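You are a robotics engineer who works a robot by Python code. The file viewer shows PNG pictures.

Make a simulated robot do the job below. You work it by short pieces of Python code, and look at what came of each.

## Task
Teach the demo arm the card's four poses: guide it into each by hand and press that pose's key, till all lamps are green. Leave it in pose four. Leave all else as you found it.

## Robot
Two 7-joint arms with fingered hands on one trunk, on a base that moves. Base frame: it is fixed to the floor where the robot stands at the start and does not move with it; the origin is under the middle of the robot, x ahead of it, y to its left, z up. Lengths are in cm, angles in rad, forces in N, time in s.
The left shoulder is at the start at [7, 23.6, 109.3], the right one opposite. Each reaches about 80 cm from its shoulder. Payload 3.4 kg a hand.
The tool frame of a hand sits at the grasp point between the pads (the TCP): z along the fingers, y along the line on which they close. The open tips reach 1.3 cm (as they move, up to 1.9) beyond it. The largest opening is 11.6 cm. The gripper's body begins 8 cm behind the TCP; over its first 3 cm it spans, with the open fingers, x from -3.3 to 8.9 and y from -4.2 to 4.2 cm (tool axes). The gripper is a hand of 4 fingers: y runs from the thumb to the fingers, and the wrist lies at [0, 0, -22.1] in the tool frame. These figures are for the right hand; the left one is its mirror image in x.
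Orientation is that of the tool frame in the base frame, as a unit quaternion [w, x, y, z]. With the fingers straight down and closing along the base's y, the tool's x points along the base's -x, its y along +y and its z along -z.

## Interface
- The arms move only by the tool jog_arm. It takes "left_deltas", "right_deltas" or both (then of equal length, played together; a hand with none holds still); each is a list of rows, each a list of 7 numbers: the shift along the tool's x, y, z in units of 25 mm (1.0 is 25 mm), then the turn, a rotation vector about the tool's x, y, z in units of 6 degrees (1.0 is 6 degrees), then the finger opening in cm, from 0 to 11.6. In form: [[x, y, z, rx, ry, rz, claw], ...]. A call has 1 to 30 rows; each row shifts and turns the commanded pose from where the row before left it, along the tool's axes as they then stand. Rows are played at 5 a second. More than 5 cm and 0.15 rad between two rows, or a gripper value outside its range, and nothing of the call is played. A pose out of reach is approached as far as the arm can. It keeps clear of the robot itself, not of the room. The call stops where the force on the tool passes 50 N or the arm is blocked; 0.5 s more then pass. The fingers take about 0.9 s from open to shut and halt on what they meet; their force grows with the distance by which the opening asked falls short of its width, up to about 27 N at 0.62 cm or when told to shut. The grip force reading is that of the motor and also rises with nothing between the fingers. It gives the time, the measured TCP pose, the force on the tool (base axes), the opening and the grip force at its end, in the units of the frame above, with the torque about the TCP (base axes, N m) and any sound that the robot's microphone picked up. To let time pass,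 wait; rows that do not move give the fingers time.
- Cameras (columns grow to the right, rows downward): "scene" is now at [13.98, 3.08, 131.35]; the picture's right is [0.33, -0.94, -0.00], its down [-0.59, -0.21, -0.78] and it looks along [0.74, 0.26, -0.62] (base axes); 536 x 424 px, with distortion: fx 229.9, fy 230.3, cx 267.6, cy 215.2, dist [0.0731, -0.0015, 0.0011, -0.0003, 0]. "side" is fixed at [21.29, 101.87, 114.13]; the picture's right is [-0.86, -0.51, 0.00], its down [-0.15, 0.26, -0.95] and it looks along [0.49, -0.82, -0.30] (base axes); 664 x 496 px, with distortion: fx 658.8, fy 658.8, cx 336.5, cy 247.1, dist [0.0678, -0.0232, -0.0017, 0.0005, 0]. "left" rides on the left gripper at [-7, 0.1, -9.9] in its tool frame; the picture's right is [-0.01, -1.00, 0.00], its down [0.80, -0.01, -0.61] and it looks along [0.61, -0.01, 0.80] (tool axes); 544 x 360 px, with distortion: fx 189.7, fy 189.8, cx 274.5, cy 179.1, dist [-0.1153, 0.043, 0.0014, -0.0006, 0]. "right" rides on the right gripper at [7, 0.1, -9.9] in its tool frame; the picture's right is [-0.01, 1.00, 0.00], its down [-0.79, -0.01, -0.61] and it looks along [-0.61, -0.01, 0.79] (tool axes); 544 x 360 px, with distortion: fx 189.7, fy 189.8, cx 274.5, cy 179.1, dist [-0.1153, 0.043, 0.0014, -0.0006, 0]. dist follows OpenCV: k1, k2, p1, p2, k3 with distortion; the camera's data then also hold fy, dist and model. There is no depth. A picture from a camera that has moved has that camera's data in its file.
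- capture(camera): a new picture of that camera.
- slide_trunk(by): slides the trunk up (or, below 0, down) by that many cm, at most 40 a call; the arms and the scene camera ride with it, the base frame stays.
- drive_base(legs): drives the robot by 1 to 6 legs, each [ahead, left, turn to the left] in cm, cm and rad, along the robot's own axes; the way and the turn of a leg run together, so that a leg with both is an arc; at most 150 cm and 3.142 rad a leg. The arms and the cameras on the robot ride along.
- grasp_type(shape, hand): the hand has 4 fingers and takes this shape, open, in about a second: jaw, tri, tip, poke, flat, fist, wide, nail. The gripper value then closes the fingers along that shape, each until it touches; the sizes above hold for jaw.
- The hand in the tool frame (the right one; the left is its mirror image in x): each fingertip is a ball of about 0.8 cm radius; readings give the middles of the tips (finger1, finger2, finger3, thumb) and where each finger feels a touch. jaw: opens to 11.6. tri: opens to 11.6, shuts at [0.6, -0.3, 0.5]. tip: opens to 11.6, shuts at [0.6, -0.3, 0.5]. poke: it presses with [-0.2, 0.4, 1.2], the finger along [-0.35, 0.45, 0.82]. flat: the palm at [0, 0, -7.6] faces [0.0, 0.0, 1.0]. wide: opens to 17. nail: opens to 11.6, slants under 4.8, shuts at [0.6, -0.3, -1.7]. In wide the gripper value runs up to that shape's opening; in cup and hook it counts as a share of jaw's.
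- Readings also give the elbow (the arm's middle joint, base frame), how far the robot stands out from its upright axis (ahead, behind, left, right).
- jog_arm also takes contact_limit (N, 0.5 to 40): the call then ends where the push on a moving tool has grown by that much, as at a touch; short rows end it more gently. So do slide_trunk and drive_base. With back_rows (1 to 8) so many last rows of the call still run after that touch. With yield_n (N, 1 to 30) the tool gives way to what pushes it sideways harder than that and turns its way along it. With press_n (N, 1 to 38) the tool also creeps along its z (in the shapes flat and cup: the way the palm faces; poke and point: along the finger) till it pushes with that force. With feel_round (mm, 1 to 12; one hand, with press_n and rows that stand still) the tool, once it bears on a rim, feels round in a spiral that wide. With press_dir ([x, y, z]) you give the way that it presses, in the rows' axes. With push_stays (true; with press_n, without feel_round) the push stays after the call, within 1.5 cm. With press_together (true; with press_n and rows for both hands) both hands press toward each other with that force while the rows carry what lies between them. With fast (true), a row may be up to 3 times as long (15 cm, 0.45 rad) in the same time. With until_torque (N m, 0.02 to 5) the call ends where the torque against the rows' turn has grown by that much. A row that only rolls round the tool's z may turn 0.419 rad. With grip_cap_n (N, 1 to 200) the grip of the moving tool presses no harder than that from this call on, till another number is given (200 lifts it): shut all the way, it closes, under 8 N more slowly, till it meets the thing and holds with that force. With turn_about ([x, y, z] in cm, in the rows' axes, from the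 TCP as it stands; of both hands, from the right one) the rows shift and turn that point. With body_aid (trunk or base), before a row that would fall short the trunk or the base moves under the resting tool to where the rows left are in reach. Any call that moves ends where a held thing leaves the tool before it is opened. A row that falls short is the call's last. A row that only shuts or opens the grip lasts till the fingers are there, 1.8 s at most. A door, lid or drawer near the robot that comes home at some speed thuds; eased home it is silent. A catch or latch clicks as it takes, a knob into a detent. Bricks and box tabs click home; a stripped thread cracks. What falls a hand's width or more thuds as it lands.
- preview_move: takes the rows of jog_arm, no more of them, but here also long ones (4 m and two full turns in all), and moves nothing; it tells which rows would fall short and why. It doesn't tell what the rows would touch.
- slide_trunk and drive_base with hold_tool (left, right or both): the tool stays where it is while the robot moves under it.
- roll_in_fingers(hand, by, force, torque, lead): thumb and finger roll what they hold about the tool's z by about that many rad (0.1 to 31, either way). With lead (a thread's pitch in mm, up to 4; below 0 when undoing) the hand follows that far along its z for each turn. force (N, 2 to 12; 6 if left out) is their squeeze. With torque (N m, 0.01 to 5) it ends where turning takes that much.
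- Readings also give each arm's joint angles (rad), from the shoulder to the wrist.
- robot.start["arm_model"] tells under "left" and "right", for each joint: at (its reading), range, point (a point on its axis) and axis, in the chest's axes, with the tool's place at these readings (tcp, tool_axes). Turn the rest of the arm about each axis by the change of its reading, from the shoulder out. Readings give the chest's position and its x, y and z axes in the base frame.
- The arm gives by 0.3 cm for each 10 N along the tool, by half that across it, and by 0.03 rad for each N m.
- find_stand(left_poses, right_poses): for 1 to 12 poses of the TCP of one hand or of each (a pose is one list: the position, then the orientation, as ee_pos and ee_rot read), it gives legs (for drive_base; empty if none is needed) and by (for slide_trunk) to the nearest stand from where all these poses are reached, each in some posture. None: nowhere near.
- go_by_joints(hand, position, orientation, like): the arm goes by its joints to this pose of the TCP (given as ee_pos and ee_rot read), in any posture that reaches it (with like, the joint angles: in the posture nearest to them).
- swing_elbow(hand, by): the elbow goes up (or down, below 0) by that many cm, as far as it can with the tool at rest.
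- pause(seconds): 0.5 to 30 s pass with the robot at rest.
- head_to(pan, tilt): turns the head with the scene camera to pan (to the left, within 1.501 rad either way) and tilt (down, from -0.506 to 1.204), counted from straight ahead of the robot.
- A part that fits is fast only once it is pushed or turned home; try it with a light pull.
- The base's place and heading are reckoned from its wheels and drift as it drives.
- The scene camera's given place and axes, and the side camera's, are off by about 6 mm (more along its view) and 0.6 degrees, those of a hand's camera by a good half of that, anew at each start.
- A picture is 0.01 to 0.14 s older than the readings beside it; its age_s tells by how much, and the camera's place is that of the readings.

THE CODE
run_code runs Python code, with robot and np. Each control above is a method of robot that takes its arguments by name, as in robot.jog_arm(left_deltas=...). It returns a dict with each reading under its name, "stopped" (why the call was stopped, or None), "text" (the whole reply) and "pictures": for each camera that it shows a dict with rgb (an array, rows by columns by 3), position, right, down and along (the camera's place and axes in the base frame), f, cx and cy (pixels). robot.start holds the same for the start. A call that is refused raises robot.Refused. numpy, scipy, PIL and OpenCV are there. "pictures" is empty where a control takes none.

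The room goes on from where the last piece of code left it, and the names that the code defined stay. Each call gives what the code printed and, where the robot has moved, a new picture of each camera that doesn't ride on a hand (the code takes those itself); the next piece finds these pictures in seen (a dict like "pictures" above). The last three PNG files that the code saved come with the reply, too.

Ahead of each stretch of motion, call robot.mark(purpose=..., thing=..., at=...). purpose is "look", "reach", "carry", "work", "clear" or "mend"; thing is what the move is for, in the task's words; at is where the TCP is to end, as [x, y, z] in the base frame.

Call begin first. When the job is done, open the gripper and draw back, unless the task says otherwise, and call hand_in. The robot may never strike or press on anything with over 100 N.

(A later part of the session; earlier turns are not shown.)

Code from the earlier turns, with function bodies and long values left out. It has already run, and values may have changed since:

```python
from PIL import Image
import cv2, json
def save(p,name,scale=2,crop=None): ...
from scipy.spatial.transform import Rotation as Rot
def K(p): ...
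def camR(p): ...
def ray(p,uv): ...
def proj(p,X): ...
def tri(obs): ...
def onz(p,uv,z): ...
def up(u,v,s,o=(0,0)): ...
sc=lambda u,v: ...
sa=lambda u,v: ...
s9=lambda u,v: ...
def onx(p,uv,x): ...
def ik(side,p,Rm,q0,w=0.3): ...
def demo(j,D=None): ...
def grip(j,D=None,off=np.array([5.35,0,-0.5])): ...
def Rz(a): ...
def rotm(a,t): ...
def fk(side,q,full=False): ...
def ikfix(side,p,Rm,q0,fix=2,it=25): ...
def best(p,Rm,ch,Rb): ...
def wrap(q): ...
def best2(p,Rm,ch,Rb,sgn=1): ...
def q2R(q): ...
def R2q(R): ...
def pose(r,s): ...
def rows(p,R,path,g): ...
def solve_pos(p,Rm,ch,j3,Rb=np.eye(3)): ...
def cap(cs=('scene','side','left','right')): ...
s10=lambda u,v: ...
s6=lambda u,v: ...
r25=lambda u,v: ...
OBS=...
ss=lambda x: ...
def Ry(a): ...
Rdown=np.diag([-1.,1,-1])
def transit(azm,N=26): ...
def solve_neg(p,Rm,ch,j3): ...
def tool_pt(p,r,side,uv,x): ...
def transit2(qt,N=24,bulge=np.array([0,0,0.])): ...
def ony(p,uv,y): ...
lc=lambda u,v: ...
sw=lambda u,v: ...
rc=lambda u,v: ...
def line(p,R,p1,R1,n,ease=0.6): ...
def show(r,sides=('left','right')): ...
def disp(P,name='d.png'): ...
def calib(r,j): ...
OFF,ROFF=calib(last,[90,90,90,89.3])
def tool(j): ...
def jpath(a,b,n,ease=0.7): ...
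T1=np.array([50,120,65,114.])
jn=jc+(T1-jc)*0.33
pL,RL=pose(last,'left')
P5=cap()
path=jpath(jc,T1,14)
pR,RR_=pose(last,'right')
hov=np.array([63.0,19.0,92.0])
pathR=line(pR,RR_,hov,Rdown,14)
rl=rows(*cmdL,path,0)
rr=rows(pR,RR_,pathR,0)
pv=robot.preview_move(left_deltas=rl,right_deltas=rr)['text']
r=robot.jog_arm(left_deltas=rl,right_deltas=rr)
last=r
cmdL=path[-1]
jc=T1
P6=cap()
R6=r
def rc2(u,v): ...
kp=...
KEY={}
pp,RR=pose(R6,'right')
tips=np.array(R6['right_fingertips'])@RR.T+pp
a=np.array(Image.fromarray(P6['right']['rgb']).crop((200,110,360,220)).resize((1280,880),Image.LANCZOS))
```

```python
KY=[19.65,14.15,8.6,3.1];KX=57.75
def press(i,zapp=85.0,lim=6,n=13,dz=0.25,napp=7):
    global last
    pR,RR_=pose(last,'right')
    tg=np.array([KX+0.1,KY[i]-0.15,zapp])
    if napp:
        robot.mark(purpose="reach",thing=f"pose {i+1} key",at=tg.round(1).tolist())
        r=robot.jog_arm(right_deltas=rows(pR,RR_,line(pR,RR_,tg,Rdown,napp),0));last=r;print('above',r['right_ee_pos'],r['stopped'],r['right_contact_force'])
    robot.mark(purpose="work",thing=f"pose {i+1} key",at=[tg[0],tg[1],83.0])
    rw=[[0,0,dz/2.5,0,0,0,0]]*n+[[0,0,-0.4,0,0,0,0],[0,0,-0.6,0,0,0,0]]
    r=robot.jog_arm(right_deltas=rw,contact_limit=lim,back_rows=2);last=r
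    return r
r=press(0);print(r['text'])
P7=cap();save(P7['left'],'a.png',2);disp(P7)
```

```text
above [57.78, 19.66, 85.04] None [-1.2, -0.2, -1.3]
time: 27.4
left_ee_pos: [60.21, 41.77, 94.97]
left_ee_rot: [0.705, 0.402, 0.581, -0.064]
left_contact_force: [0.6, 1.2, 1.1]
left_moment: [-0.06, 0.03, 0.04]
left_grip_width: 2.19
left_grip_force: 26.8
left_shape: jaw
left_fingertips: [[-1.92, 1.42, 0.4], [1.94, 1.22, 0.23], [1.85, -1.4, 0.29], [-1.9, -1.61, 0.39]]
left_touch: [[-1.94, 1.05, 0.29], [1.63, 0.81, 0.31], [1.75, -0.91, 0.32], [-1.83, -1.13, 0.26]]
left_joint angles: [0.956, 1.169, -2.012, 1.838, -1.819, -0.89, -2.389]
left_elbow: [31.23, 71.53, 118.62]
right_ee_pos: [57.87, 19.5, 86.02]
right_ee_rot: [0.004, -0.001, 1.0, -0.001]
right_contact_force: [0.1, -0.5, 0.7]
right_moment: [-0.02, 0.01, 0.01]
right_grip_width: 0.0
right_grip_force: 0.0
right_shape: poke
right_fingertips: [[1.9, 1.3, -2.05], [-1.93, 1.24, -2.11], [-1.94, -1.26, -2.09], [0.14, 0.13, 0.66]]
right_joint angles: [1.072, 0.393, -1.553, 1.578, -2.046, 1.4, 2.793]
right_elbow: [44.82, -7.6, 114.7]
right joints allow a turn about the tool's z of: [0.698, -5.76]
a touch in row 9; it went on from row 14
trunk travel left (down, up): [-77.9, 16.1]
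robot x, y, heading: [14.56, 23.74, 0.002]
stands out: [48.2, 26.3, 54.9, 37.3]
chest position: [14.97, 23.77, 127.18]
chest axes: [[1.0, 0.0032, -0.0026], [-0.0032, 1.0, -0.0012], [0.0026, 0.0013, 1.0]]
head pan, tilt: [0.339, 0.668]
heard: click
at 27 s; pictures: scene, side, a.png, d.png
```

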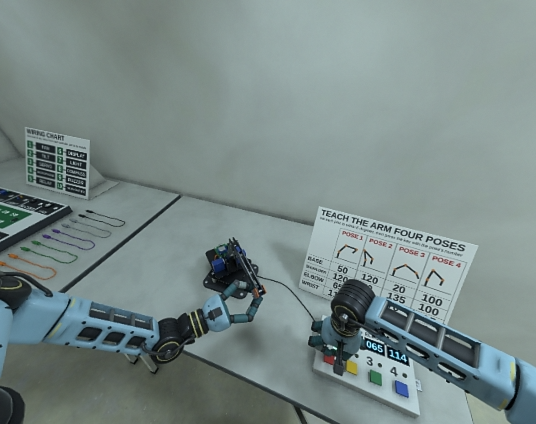

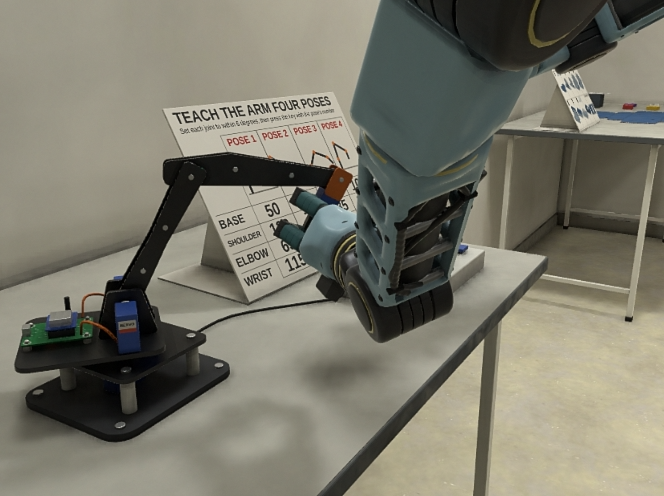

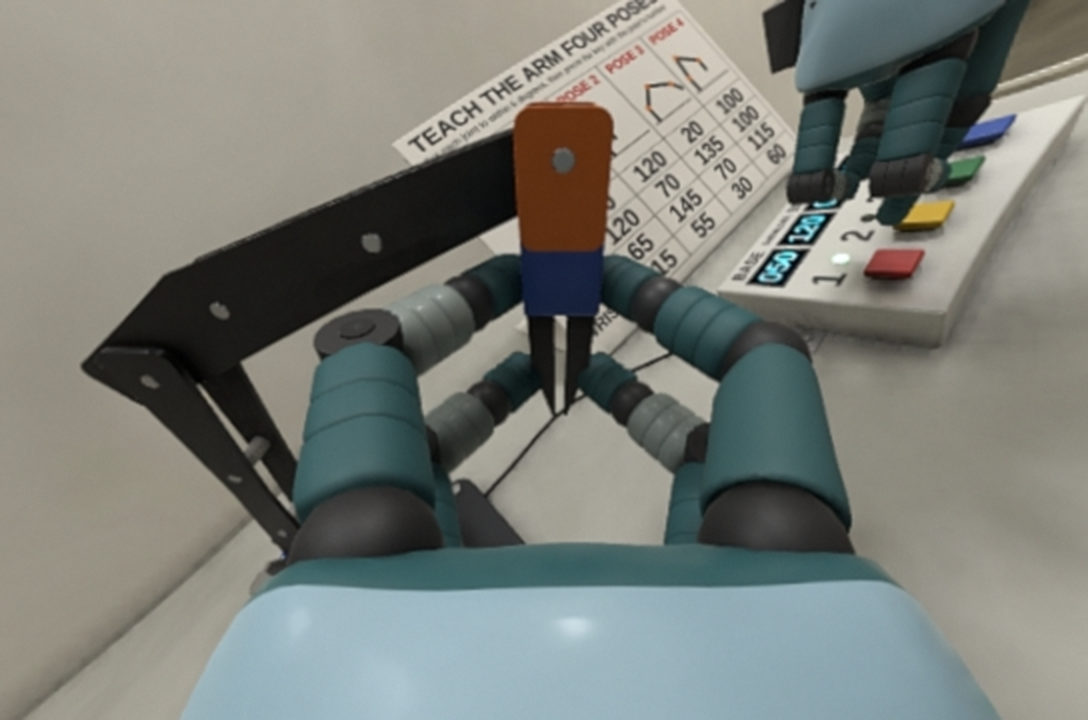

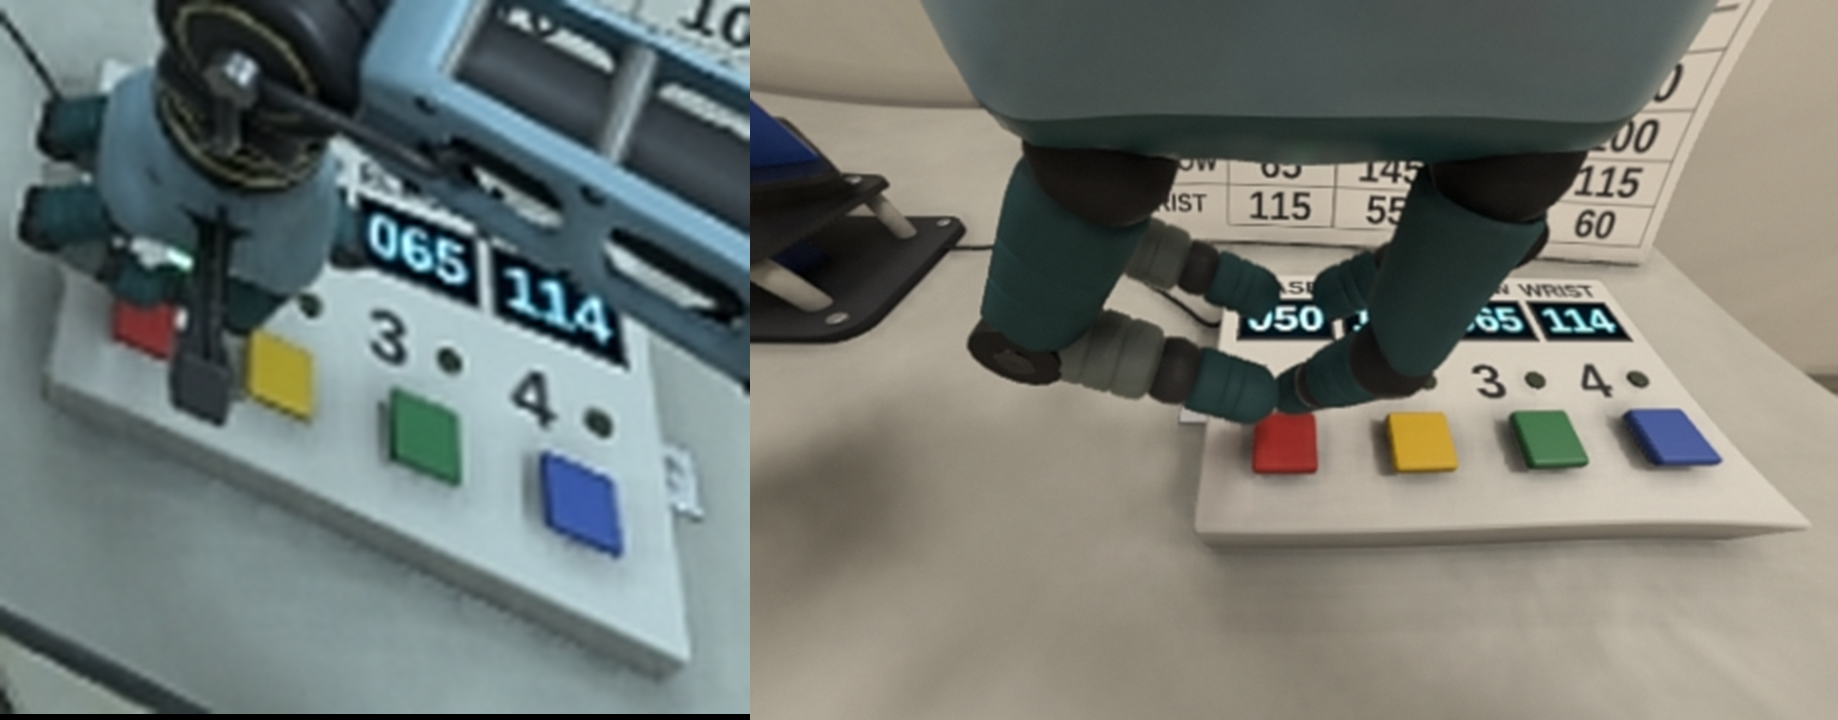

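```python
save(P7['left'],'b.png',10,(380,95,480,160))
def guide(T,i,n,hov,ease=0.7):
    global last,cmdL,jc
    T=np.array(T,float);path=jpath(jc,T,n,ease)
    rl=rows(*cmdL,path,0);kw=dict(left_deltas=rl)
    if hov is not None:
        pR,RR_=pose(last,'right');m=min(n,12)
        pr=line(pR,RR_,np.array(hov,float),Rdown,m);pr+=[pr[-1]]*(n-m)
        kw['right_deltas']=rows(pR,RR_,pr,0)
    pv=robot.preview_move(**kw)['text'];print(pv.split('\n')[0])
    assert 'short' not in pv
    robot.mark(purpose="work",thing=f"demo arm into pose {i}",at=path[-1][0].round(1).tolist())
    r=robot.jog_arm(**kw);last=r;show(r);print('expected',T,path[-1][0].round(2))
    cmdL=path[-1];jc=T
    return r
T2=[120,70.5,143,54]
p2,R2_=tool(T2);print(p2, 'lower back knuckle',p2+R2_@np.array([1.9,4.3,-3.5]))
r=guide(T2,2,26,[63,13.7,92])
P8=cap();R8=r;save(P8['left'],'a.png',2);disp(P8)
```

```text
[77.74879023 49.88389215 87.8028213 ] lower back knuckle [72.59171504 51.77979078 85.76317823]
every row is in reach
stopped None t 33.9
left [77.73, 49.92, 87.83] [0.684, -0.192, 0.682, 0.175] F [2.2, -3.2, 0.0] M [0.19, 0.03, -0.1] w 2.28 gf 26.7 
   tips [[-1.86, 1.36, 0.34], [1.94, 1.22, 0.23], [1.87, -1.37, 0.24], [-1.83, -1.83, 0.31]] q [0.707, 0.321, -1.471, 0.913, -0.784, -1.326, -2.477]
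right [62.98, 13.67, 91.9] [-0.002, 0.003, 1.0, 0.001] F [-0.2, 0.7, 0.0] M [-0.01, 0.01, 0.04] w 0.0 gf 0.0 
   tips [[1.9, 1.3, -2.05], [-1.93, 1.24, -2.11], [-1.94, -1.26, -2.09], [0.15, -0.03, 0.61]] q [1.175, 0.52, -1.456, 1.564, -1.911, 1.48, 2.616]
  > left_touch: [[-1.82, 0.96, 0.33], [1.77, 0.8, 0.35], [1.73, -0.9, 0.23], [-1.93, -1.22, 0.25]]
expected [120.   70.5 143.   54. ] [77.75 49.88 87.8 ]
at 34 s; pictures: scene, side, b.png, a.png, d.png
```

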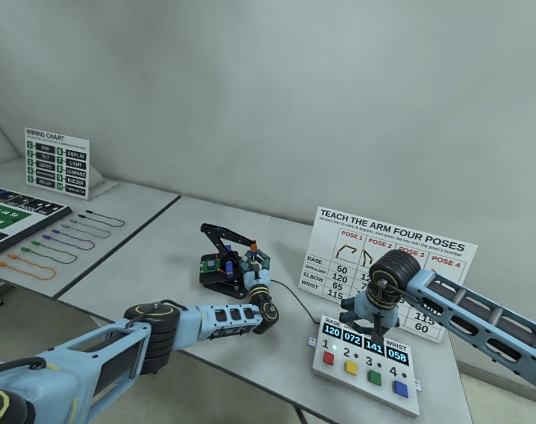

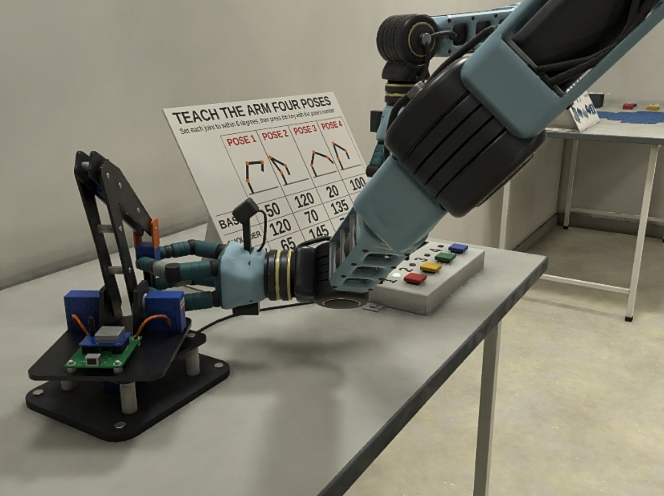

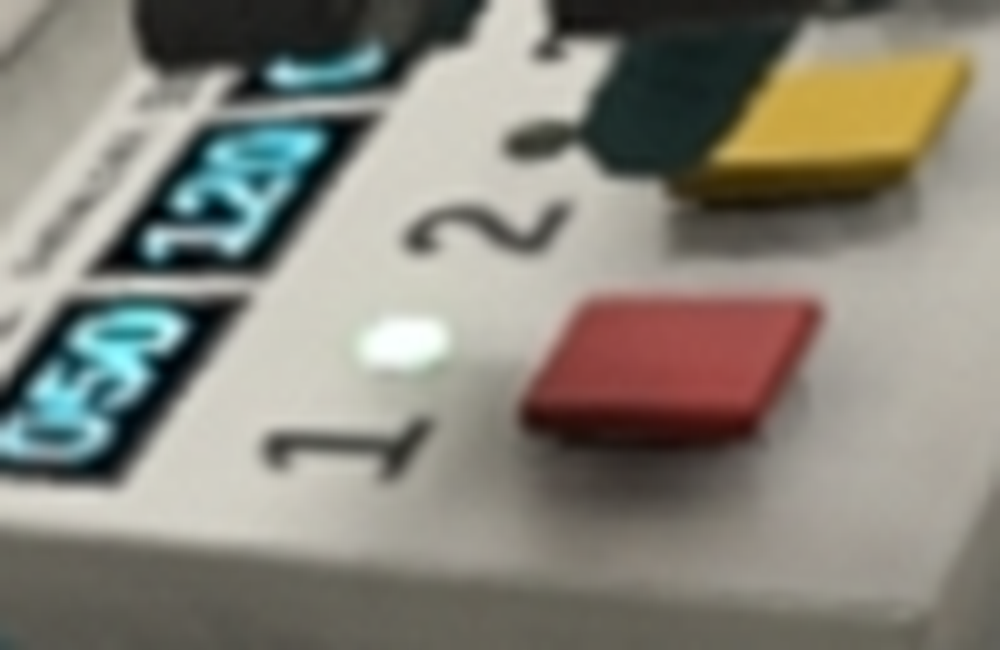

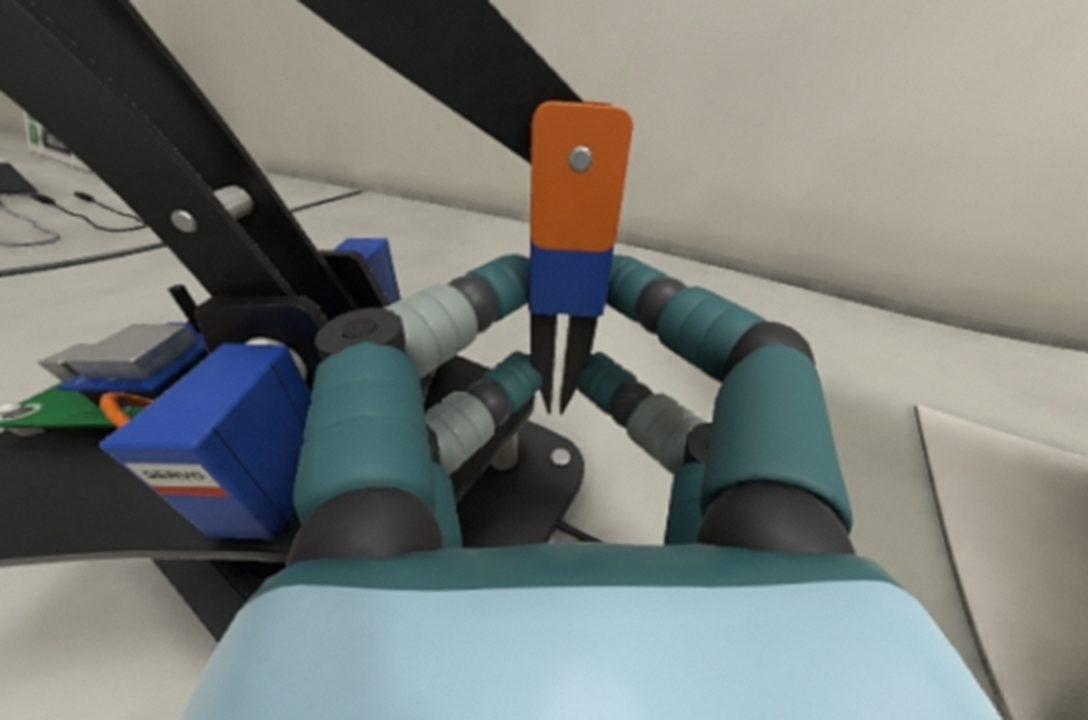

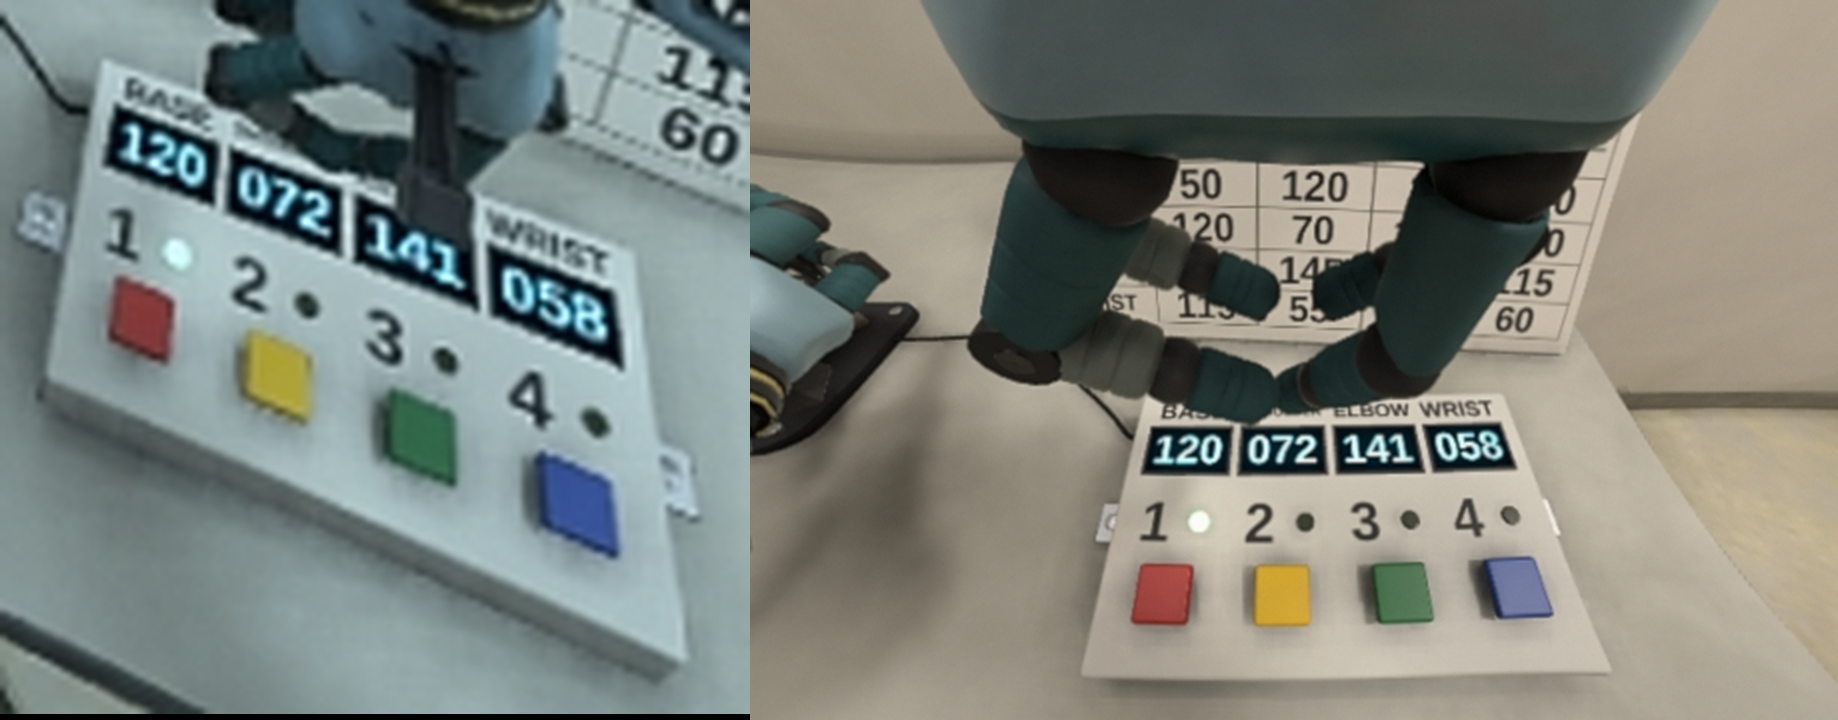

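```python
r=press(1,zapp=84.8);show(r)
P9=cap();save(P9['side'],'a.png',6,(340,225,500,320));disp(P9)
```

```text
above [57.88, 13.9, 84.82] None [-0.6, -0.3, 0.1]
stopped None t 39.0
left [77.79, 50.0, 87.79] [0.684, -0.192, 0.682, 0.175] F [0.3, -0.9, -0.8] M [0.11, 0.03, -0.06] w 2.28 gf 27.1 
   tips [[-1.86, 1.36, 0.34], [1.94, 1.22, 0.23], [1.87, -1.37, 0.24], [-1.83, -1.83, 0.31]] q [0.707, 0.321, -1.471, 0.911, -0.784, -1.325, -2.477]
right [57.87, 14.13, 86.02] [0.001, -0.001, 1.0, 0.002] F [-0.8, 0.0, -0.4] M [0.0, 0.0, 0.05] w 0.0 gf 0.0 
   tips [[1.9, 1.3, -2.05], [-1.93, 1.24, -2.11], [-1.94, -1.26, -2.09], [0.15, -0.03, 0.61]] q [1.045, 0.564, -1.525, 1.684, -2.046, 1.386, 2.726]
  > left_touch: [[-1.75, 0.89, 0.28], [1.7, 0.8, 0.28], [1.67, -0.86, 0.26], [-1.93, -1.31, 0.28]]
  > a touch in row 8; it went on from row 14
  > heard: click
at 39 s; pictures: scene, side, a.png, d.png
```

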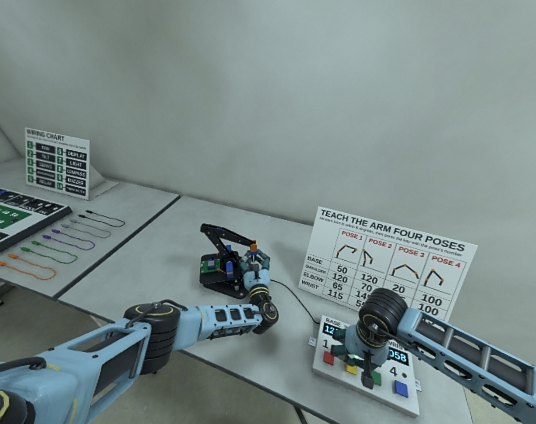

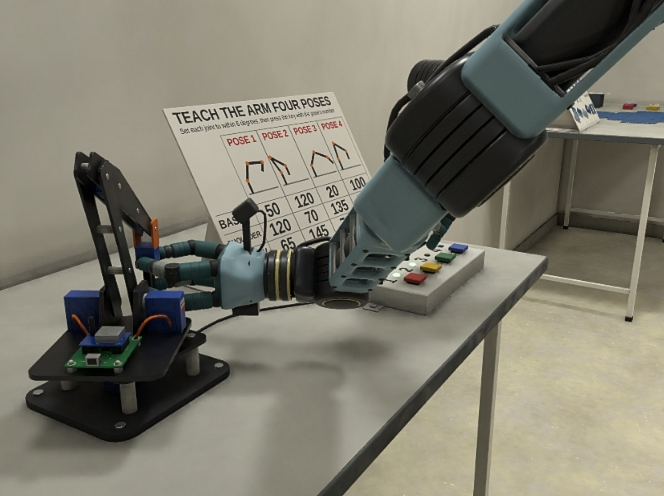

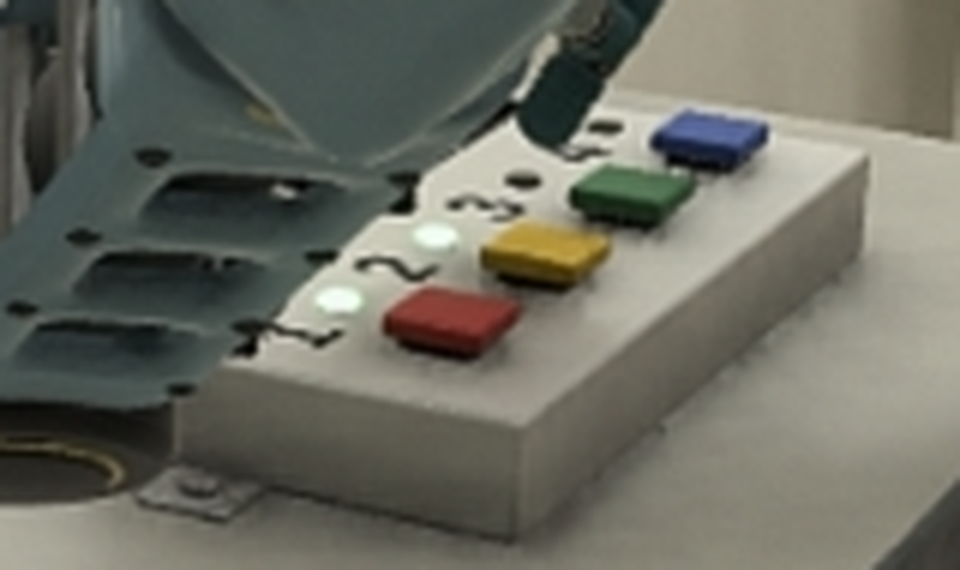

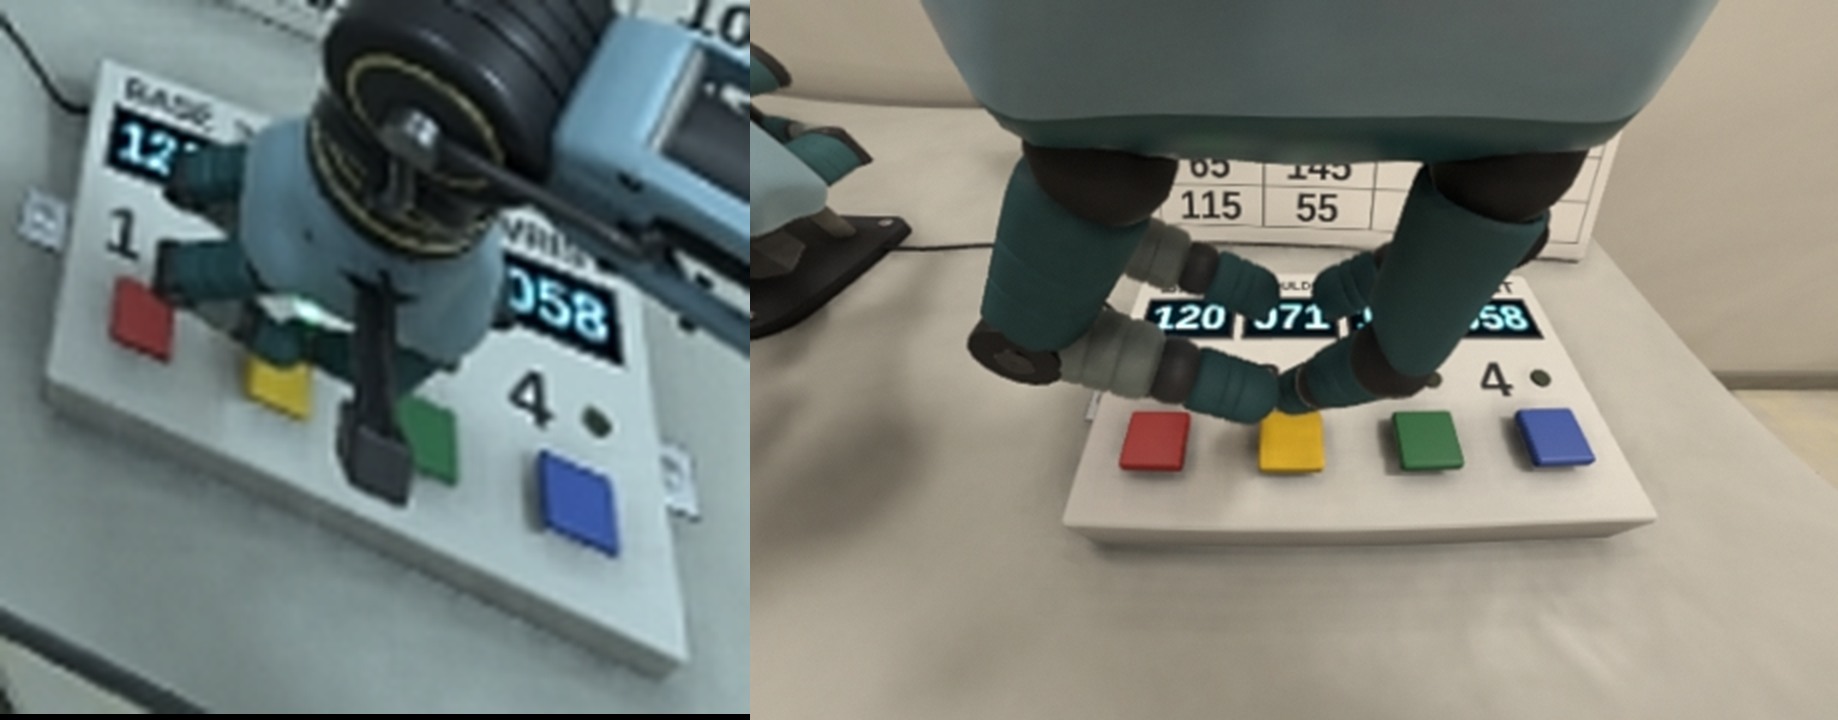

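```python
o2,r2=calib(last,[120,71.3,141.5,58]);print(o2,np.degrees(Rot.from_matrix(r2).as_rotvec()))
roll=0.
def guide(T,i,n,hov,roll1=0.,ease=0.7):
    global last,cmdL,jc,roll
    T=np.array(T,float);path=jpath(jc,T,n,ease)
    path=[(p,R@Rz(np.radians(roll+(roll1-roll)*ss((k+1)/n)))) for k,(p,R) in enumerate(path)]
    rl=rows(*cmdL,path,0);kw=dict(left_deltas=rl)
    print('max turn/row',np.linalg.norm(np.array(rl)[:,3:6],axis=1).max()*6,'max step',np.linalg.norm(np.array(rl)[:,:3],axis=1).max()*2.5)
    if hov is not None:
        pR,RR_=pose(last,'right');m=min(n,12)
        pr=line(pR,RR_,np.array(hov,float),Rdown,m);pr+=[pr[-1]]*(n-m)
        kw['right_deltas']=rows(pR,RR_,pr,0)
    pv=robot.preview_move(**kw)['text'];print(pv.split('\n')[0])
    assert 'short' not in pv
    robot.mark(purpose="work",thing=f"demo arm into pose {i}",at=path[-1][0].round(1).tolist())
    r=robot.jog_arm(**kw);last=r;show(r);print('expected',T,path[-1][0].round(2))
    cmdL=path[-1];jc=T;roll=roll1
    return r
r=guide([20,135,70,30],3,30,[63,8.2,92],roll1=-1.5)
P10=cap();R10=r;save(P10['left'],'a.png',2);disp(P10)
```

```text
[ 5.55262712  0.09046358 -0.22625737] [-0.07540083  0.20048059 -2.17220168]
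max turn/row 4.749703367007703 max step 1.8524280188226439
every row is in reach
stopped None t 46.2
left [47.26, 48.47, 87.57] [0.421, 0.205, 0.68, -0.565] F [1.7, 1.3, 0.3] M [-0.02, 0.12, -0.02] w 2.17 gf 27.3 
   tips [[-1.92, 1.58, 0.33], [1.9, 1.09, 0.36], [1.87, -1.37, 0.24], [-1.91, -1.59, 0.26]] q [0.885, 1.124, -2.215, 1.361, -2.534, -1.337, -0.752]
right [62.94, 8.07, 91.98] [0.001, -0.001, 1.0, 0.001] F [0.5, 0.5, -0.2] M [0.02, -0.01, 0.02] w 0.0 gf 0.1 
   tips [[1.9, 1.3, -2.05], [-1.93, 1.24, -2.11], [-1.94, -1.26, -2.09], [0.15, -0.03, 0.61]] q [1.15, 0.684, -1.428, 1.639, -1.904, 1.461, 2.52]
  > left_touch: [[-1.84, 1.05, 0.28], [1.69, 0.72, 0.26], [1.66, -0.84, 0.2], [-1.9, -1.22, 0.33]]
expected [ 20. 135.  70.  30.] [47.2  48.13 87.29]
at 46 s; pictures: scene, side, a.png, d.png
```

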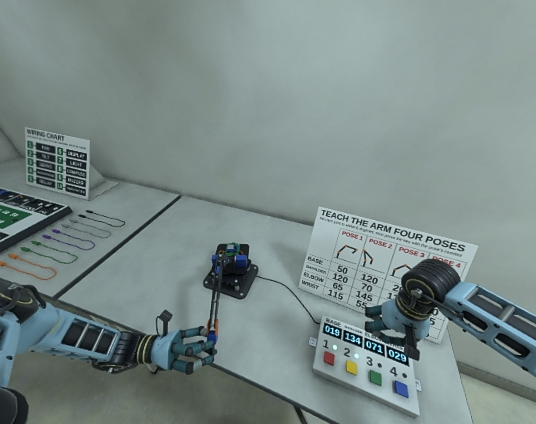

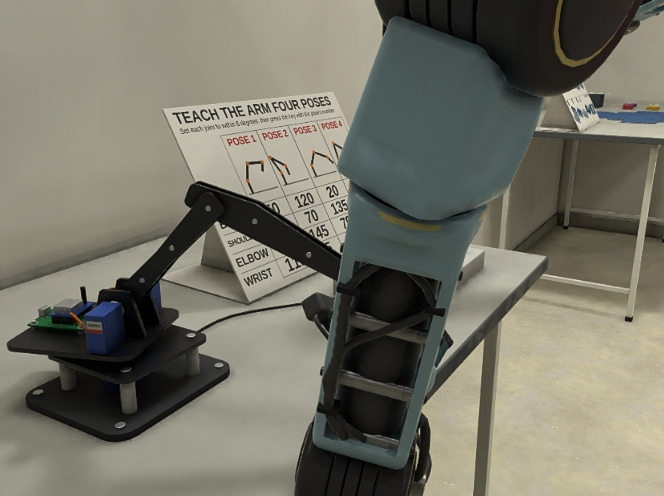

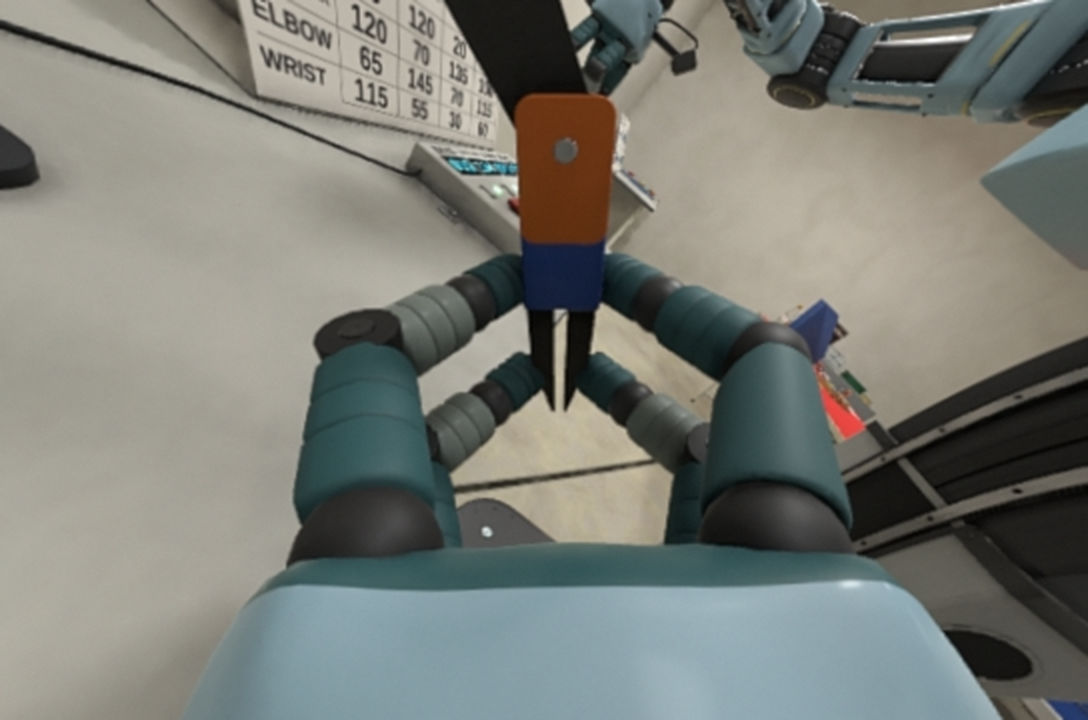

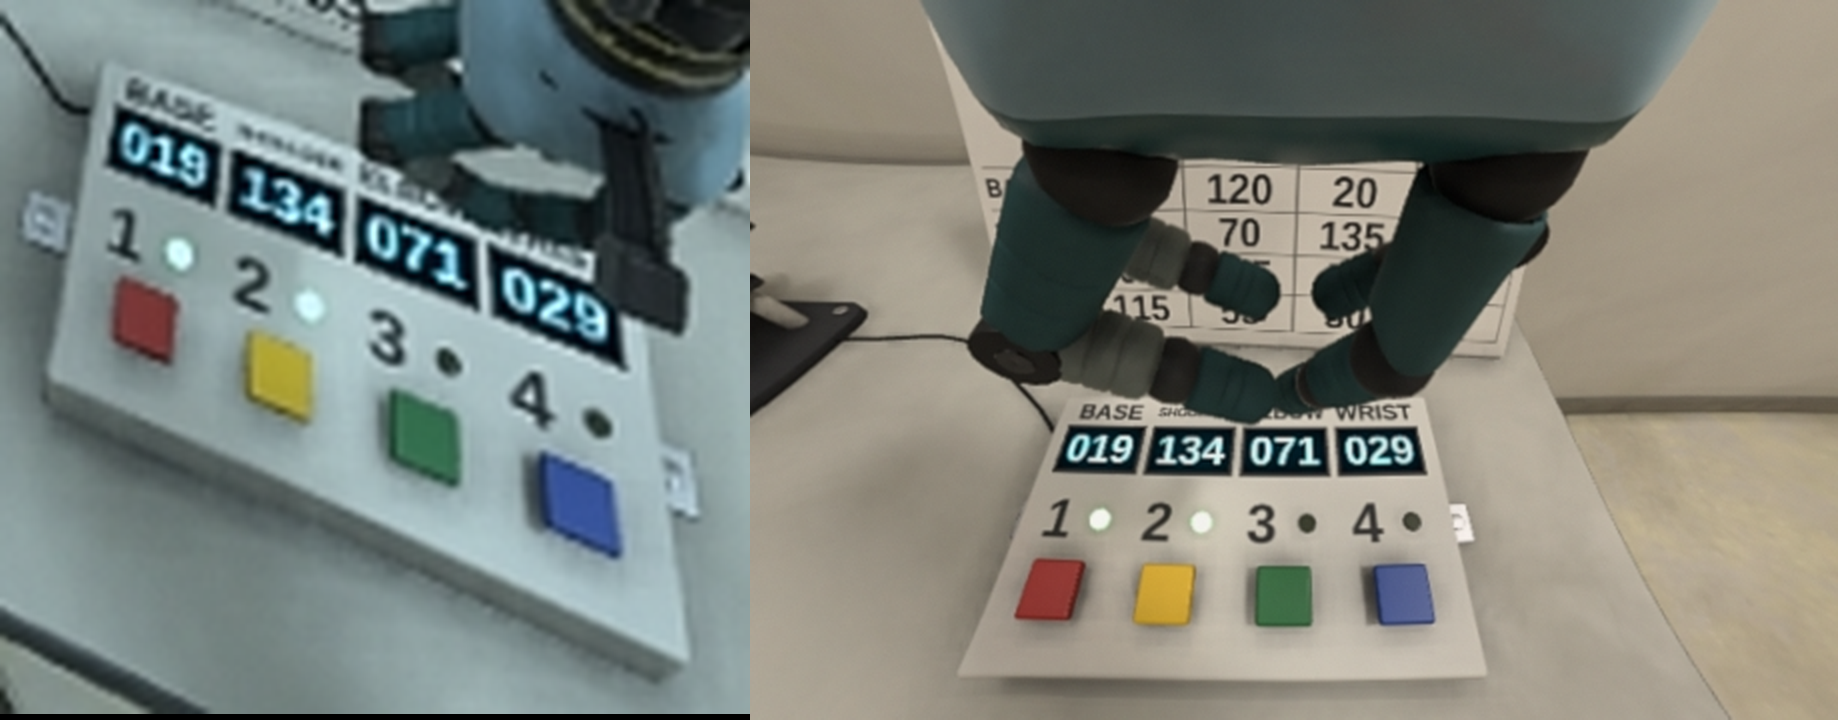

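```python
r=press(2,zapp=84.8);show(r)
P11=cap();save(P11['left'],'a.png',8,(195,55,335,135));disp(P11)
print(calib(last,[19,134,71,29])[0],np.degrees(Rot.from_matrix(calib(last,[19,134,71,29])[1]).as_rotvec()))
```

```text
above [58.01, 8.34, 84.77] None [-0.1, -0.2, 1.0]
stopped None t 51.2
left [47.28, 48.44, 87.6] [0.421, 0.203, 0.68, -0.564] F [1.5, 0.4, -0.3] M [-0.02, 0.1, 0.0] w 2.2 gf 27.1 
   tips [[-1.88, 1.5, 0.33], [1.9, 1.09, 0.36], [1.87, -1.37, 0.24], [-1.81, -1.68, 0.28]] q [0.885, 1.124, -2.213, 1.361, -2.532, -1.335, -0.754]
right [57.97, 8.34, 86.07] [-0.003, -0.001, 1.0, 0.0] F [0.0, 0.0, 0.7] M [0.02, 0.04, 0.01] w 0.0 gf 0.1 
   tips [[1.9, 1.3, -2.05], [-1.93, 1.24, -2.11], [-1.94, -1.26, -2.09], [0.15, -0.03, 0.61]] q [1.018, 0.726, -1.487, 1.744, -2.026, 1.367, 2.618]
  > left_touch: [[-1.96, 1.04, 0.31], [1.65, 0.73, 0.18], [1.65, -0.93, 0.17], [-1.74, -1.21, 0.31]]
  > a touch in row 8; it went on from row 14
  > heard: click
[ 5.20781865  0.02550426 -0.09866668] [-1.18159417 -0.27974042 -0.64304918]
at 51 s; pictures: scene, side, a.png, d.png
```

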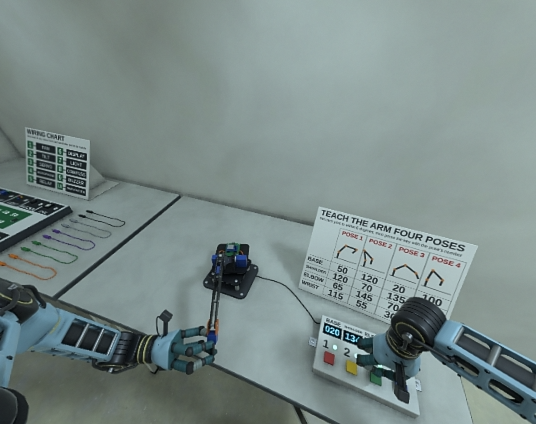

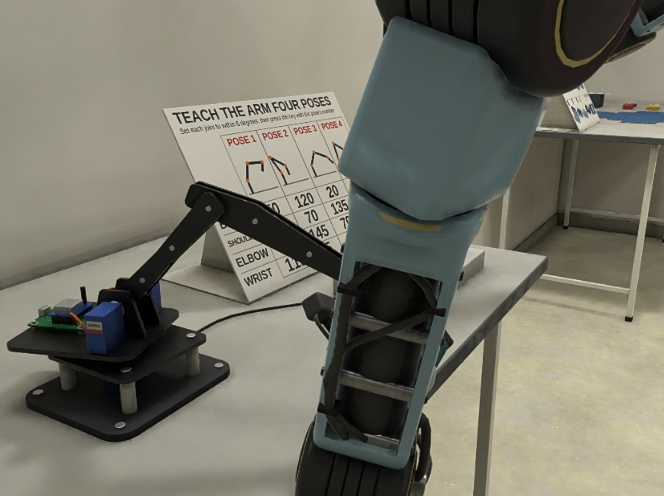

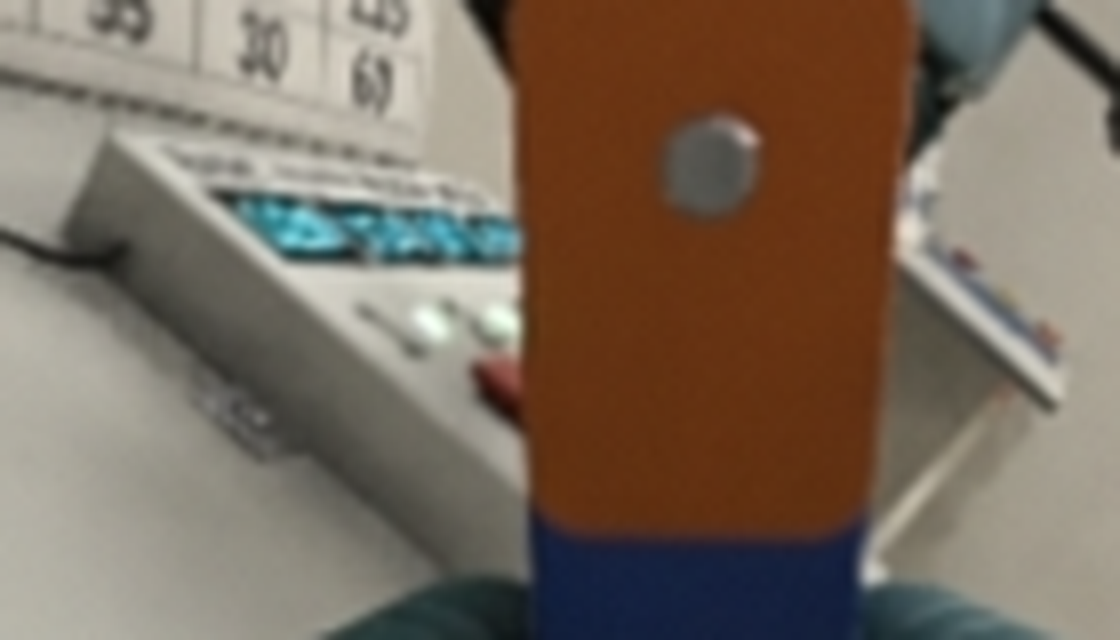

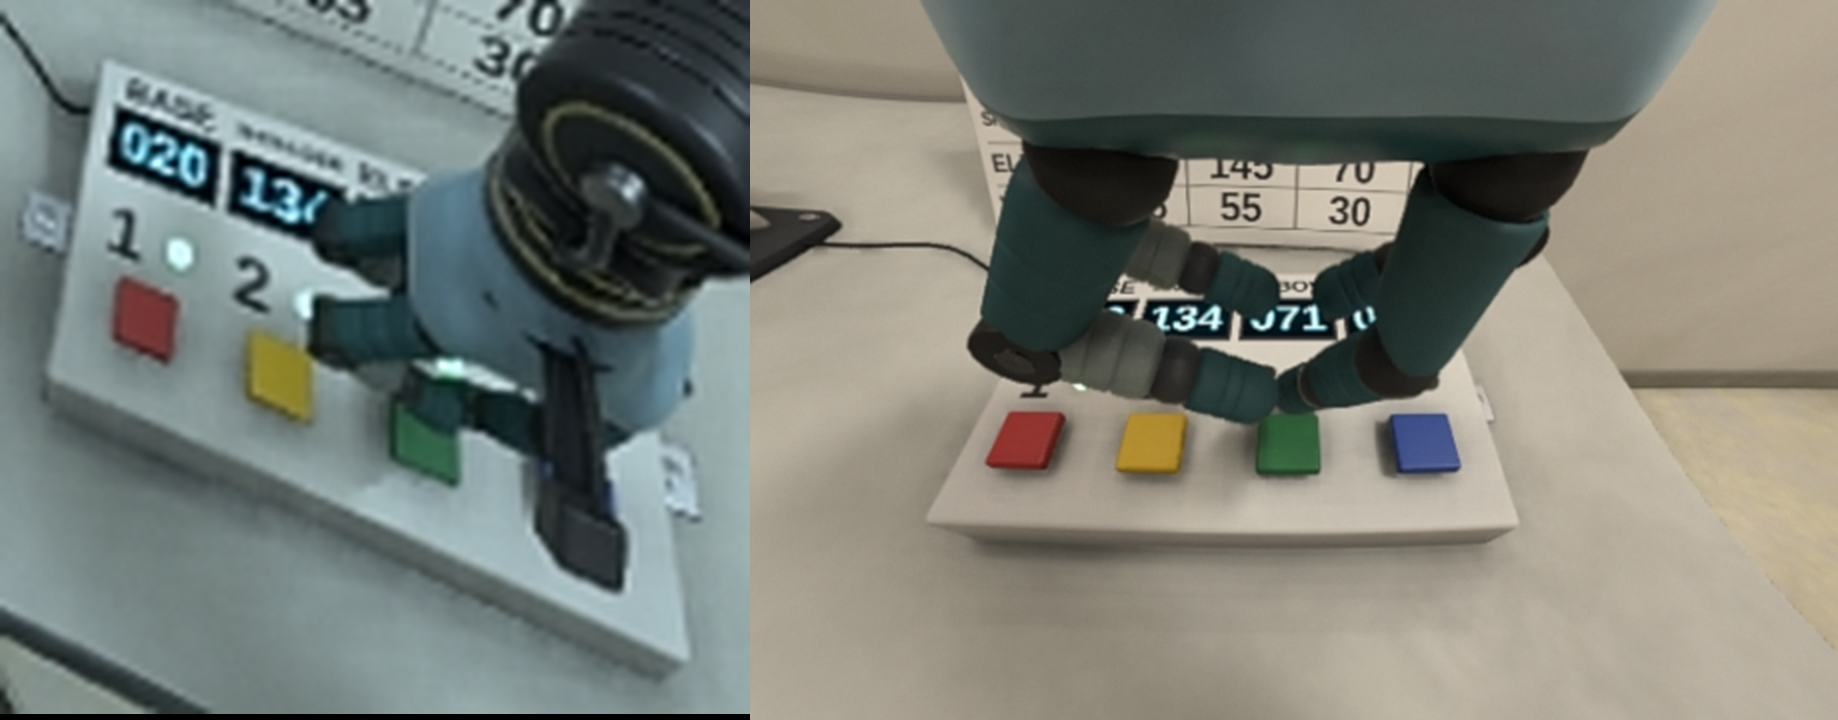

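```python
r=guide([100,100,115,60],4,26,[63,3.5,92],roll1=-1.0)
P12=cap();R12=r;save(P12['left'],'a.png',2);disp(P12)
```

```text
max turn/row 4.64973017368916 max step 1.783591763627124
every row is in reach
stopped None t 57.8
left [76.14, 42.47, 88.05] [0.696, -0.029, 0.711, 0.093] F [-0.1, -3.0, -0.7] M [0.17, 0.01, -0.01] w 2.27 gf 27.0 
   tips [[-1.91, 1.28, 0.31], [1.88, 1.22, 0.29], [1.85, -1.32, 0.27], [-1.85, -1.78, 0.35]] q [0.634, 0.445, -1.457, 1.171, -1.009, -1.148, -2.604]
right [62.88, 3.59, 91.96] [0.001, 0.003, 1.0, 0.0] F [0.4, -1.1, 0.3] M [0.0, 0.02, -0.02] w 0.0 gf 0.1 
   tips [[1.9, 1.3, -2.05], [-1.93, 1.24, -2.11], [-1.94, -1.26, -2.09], [0.15, -0.03, 0.61]] q [1.127, 0.796, -1.395, 1.67, -1.895, 1.457, 2.445]
  > left_touch: [[-1.77, 0.98, 0.32], [1.88, 0.65, 0.34], [1.65, -0.86, 0.24], [-1.78, -1.34, 0.26]]
expected [100. 100. 115.  60.] [76.08 42.39 88.11]
at 58 s; pictures: scene, side, a.png, d.png
```

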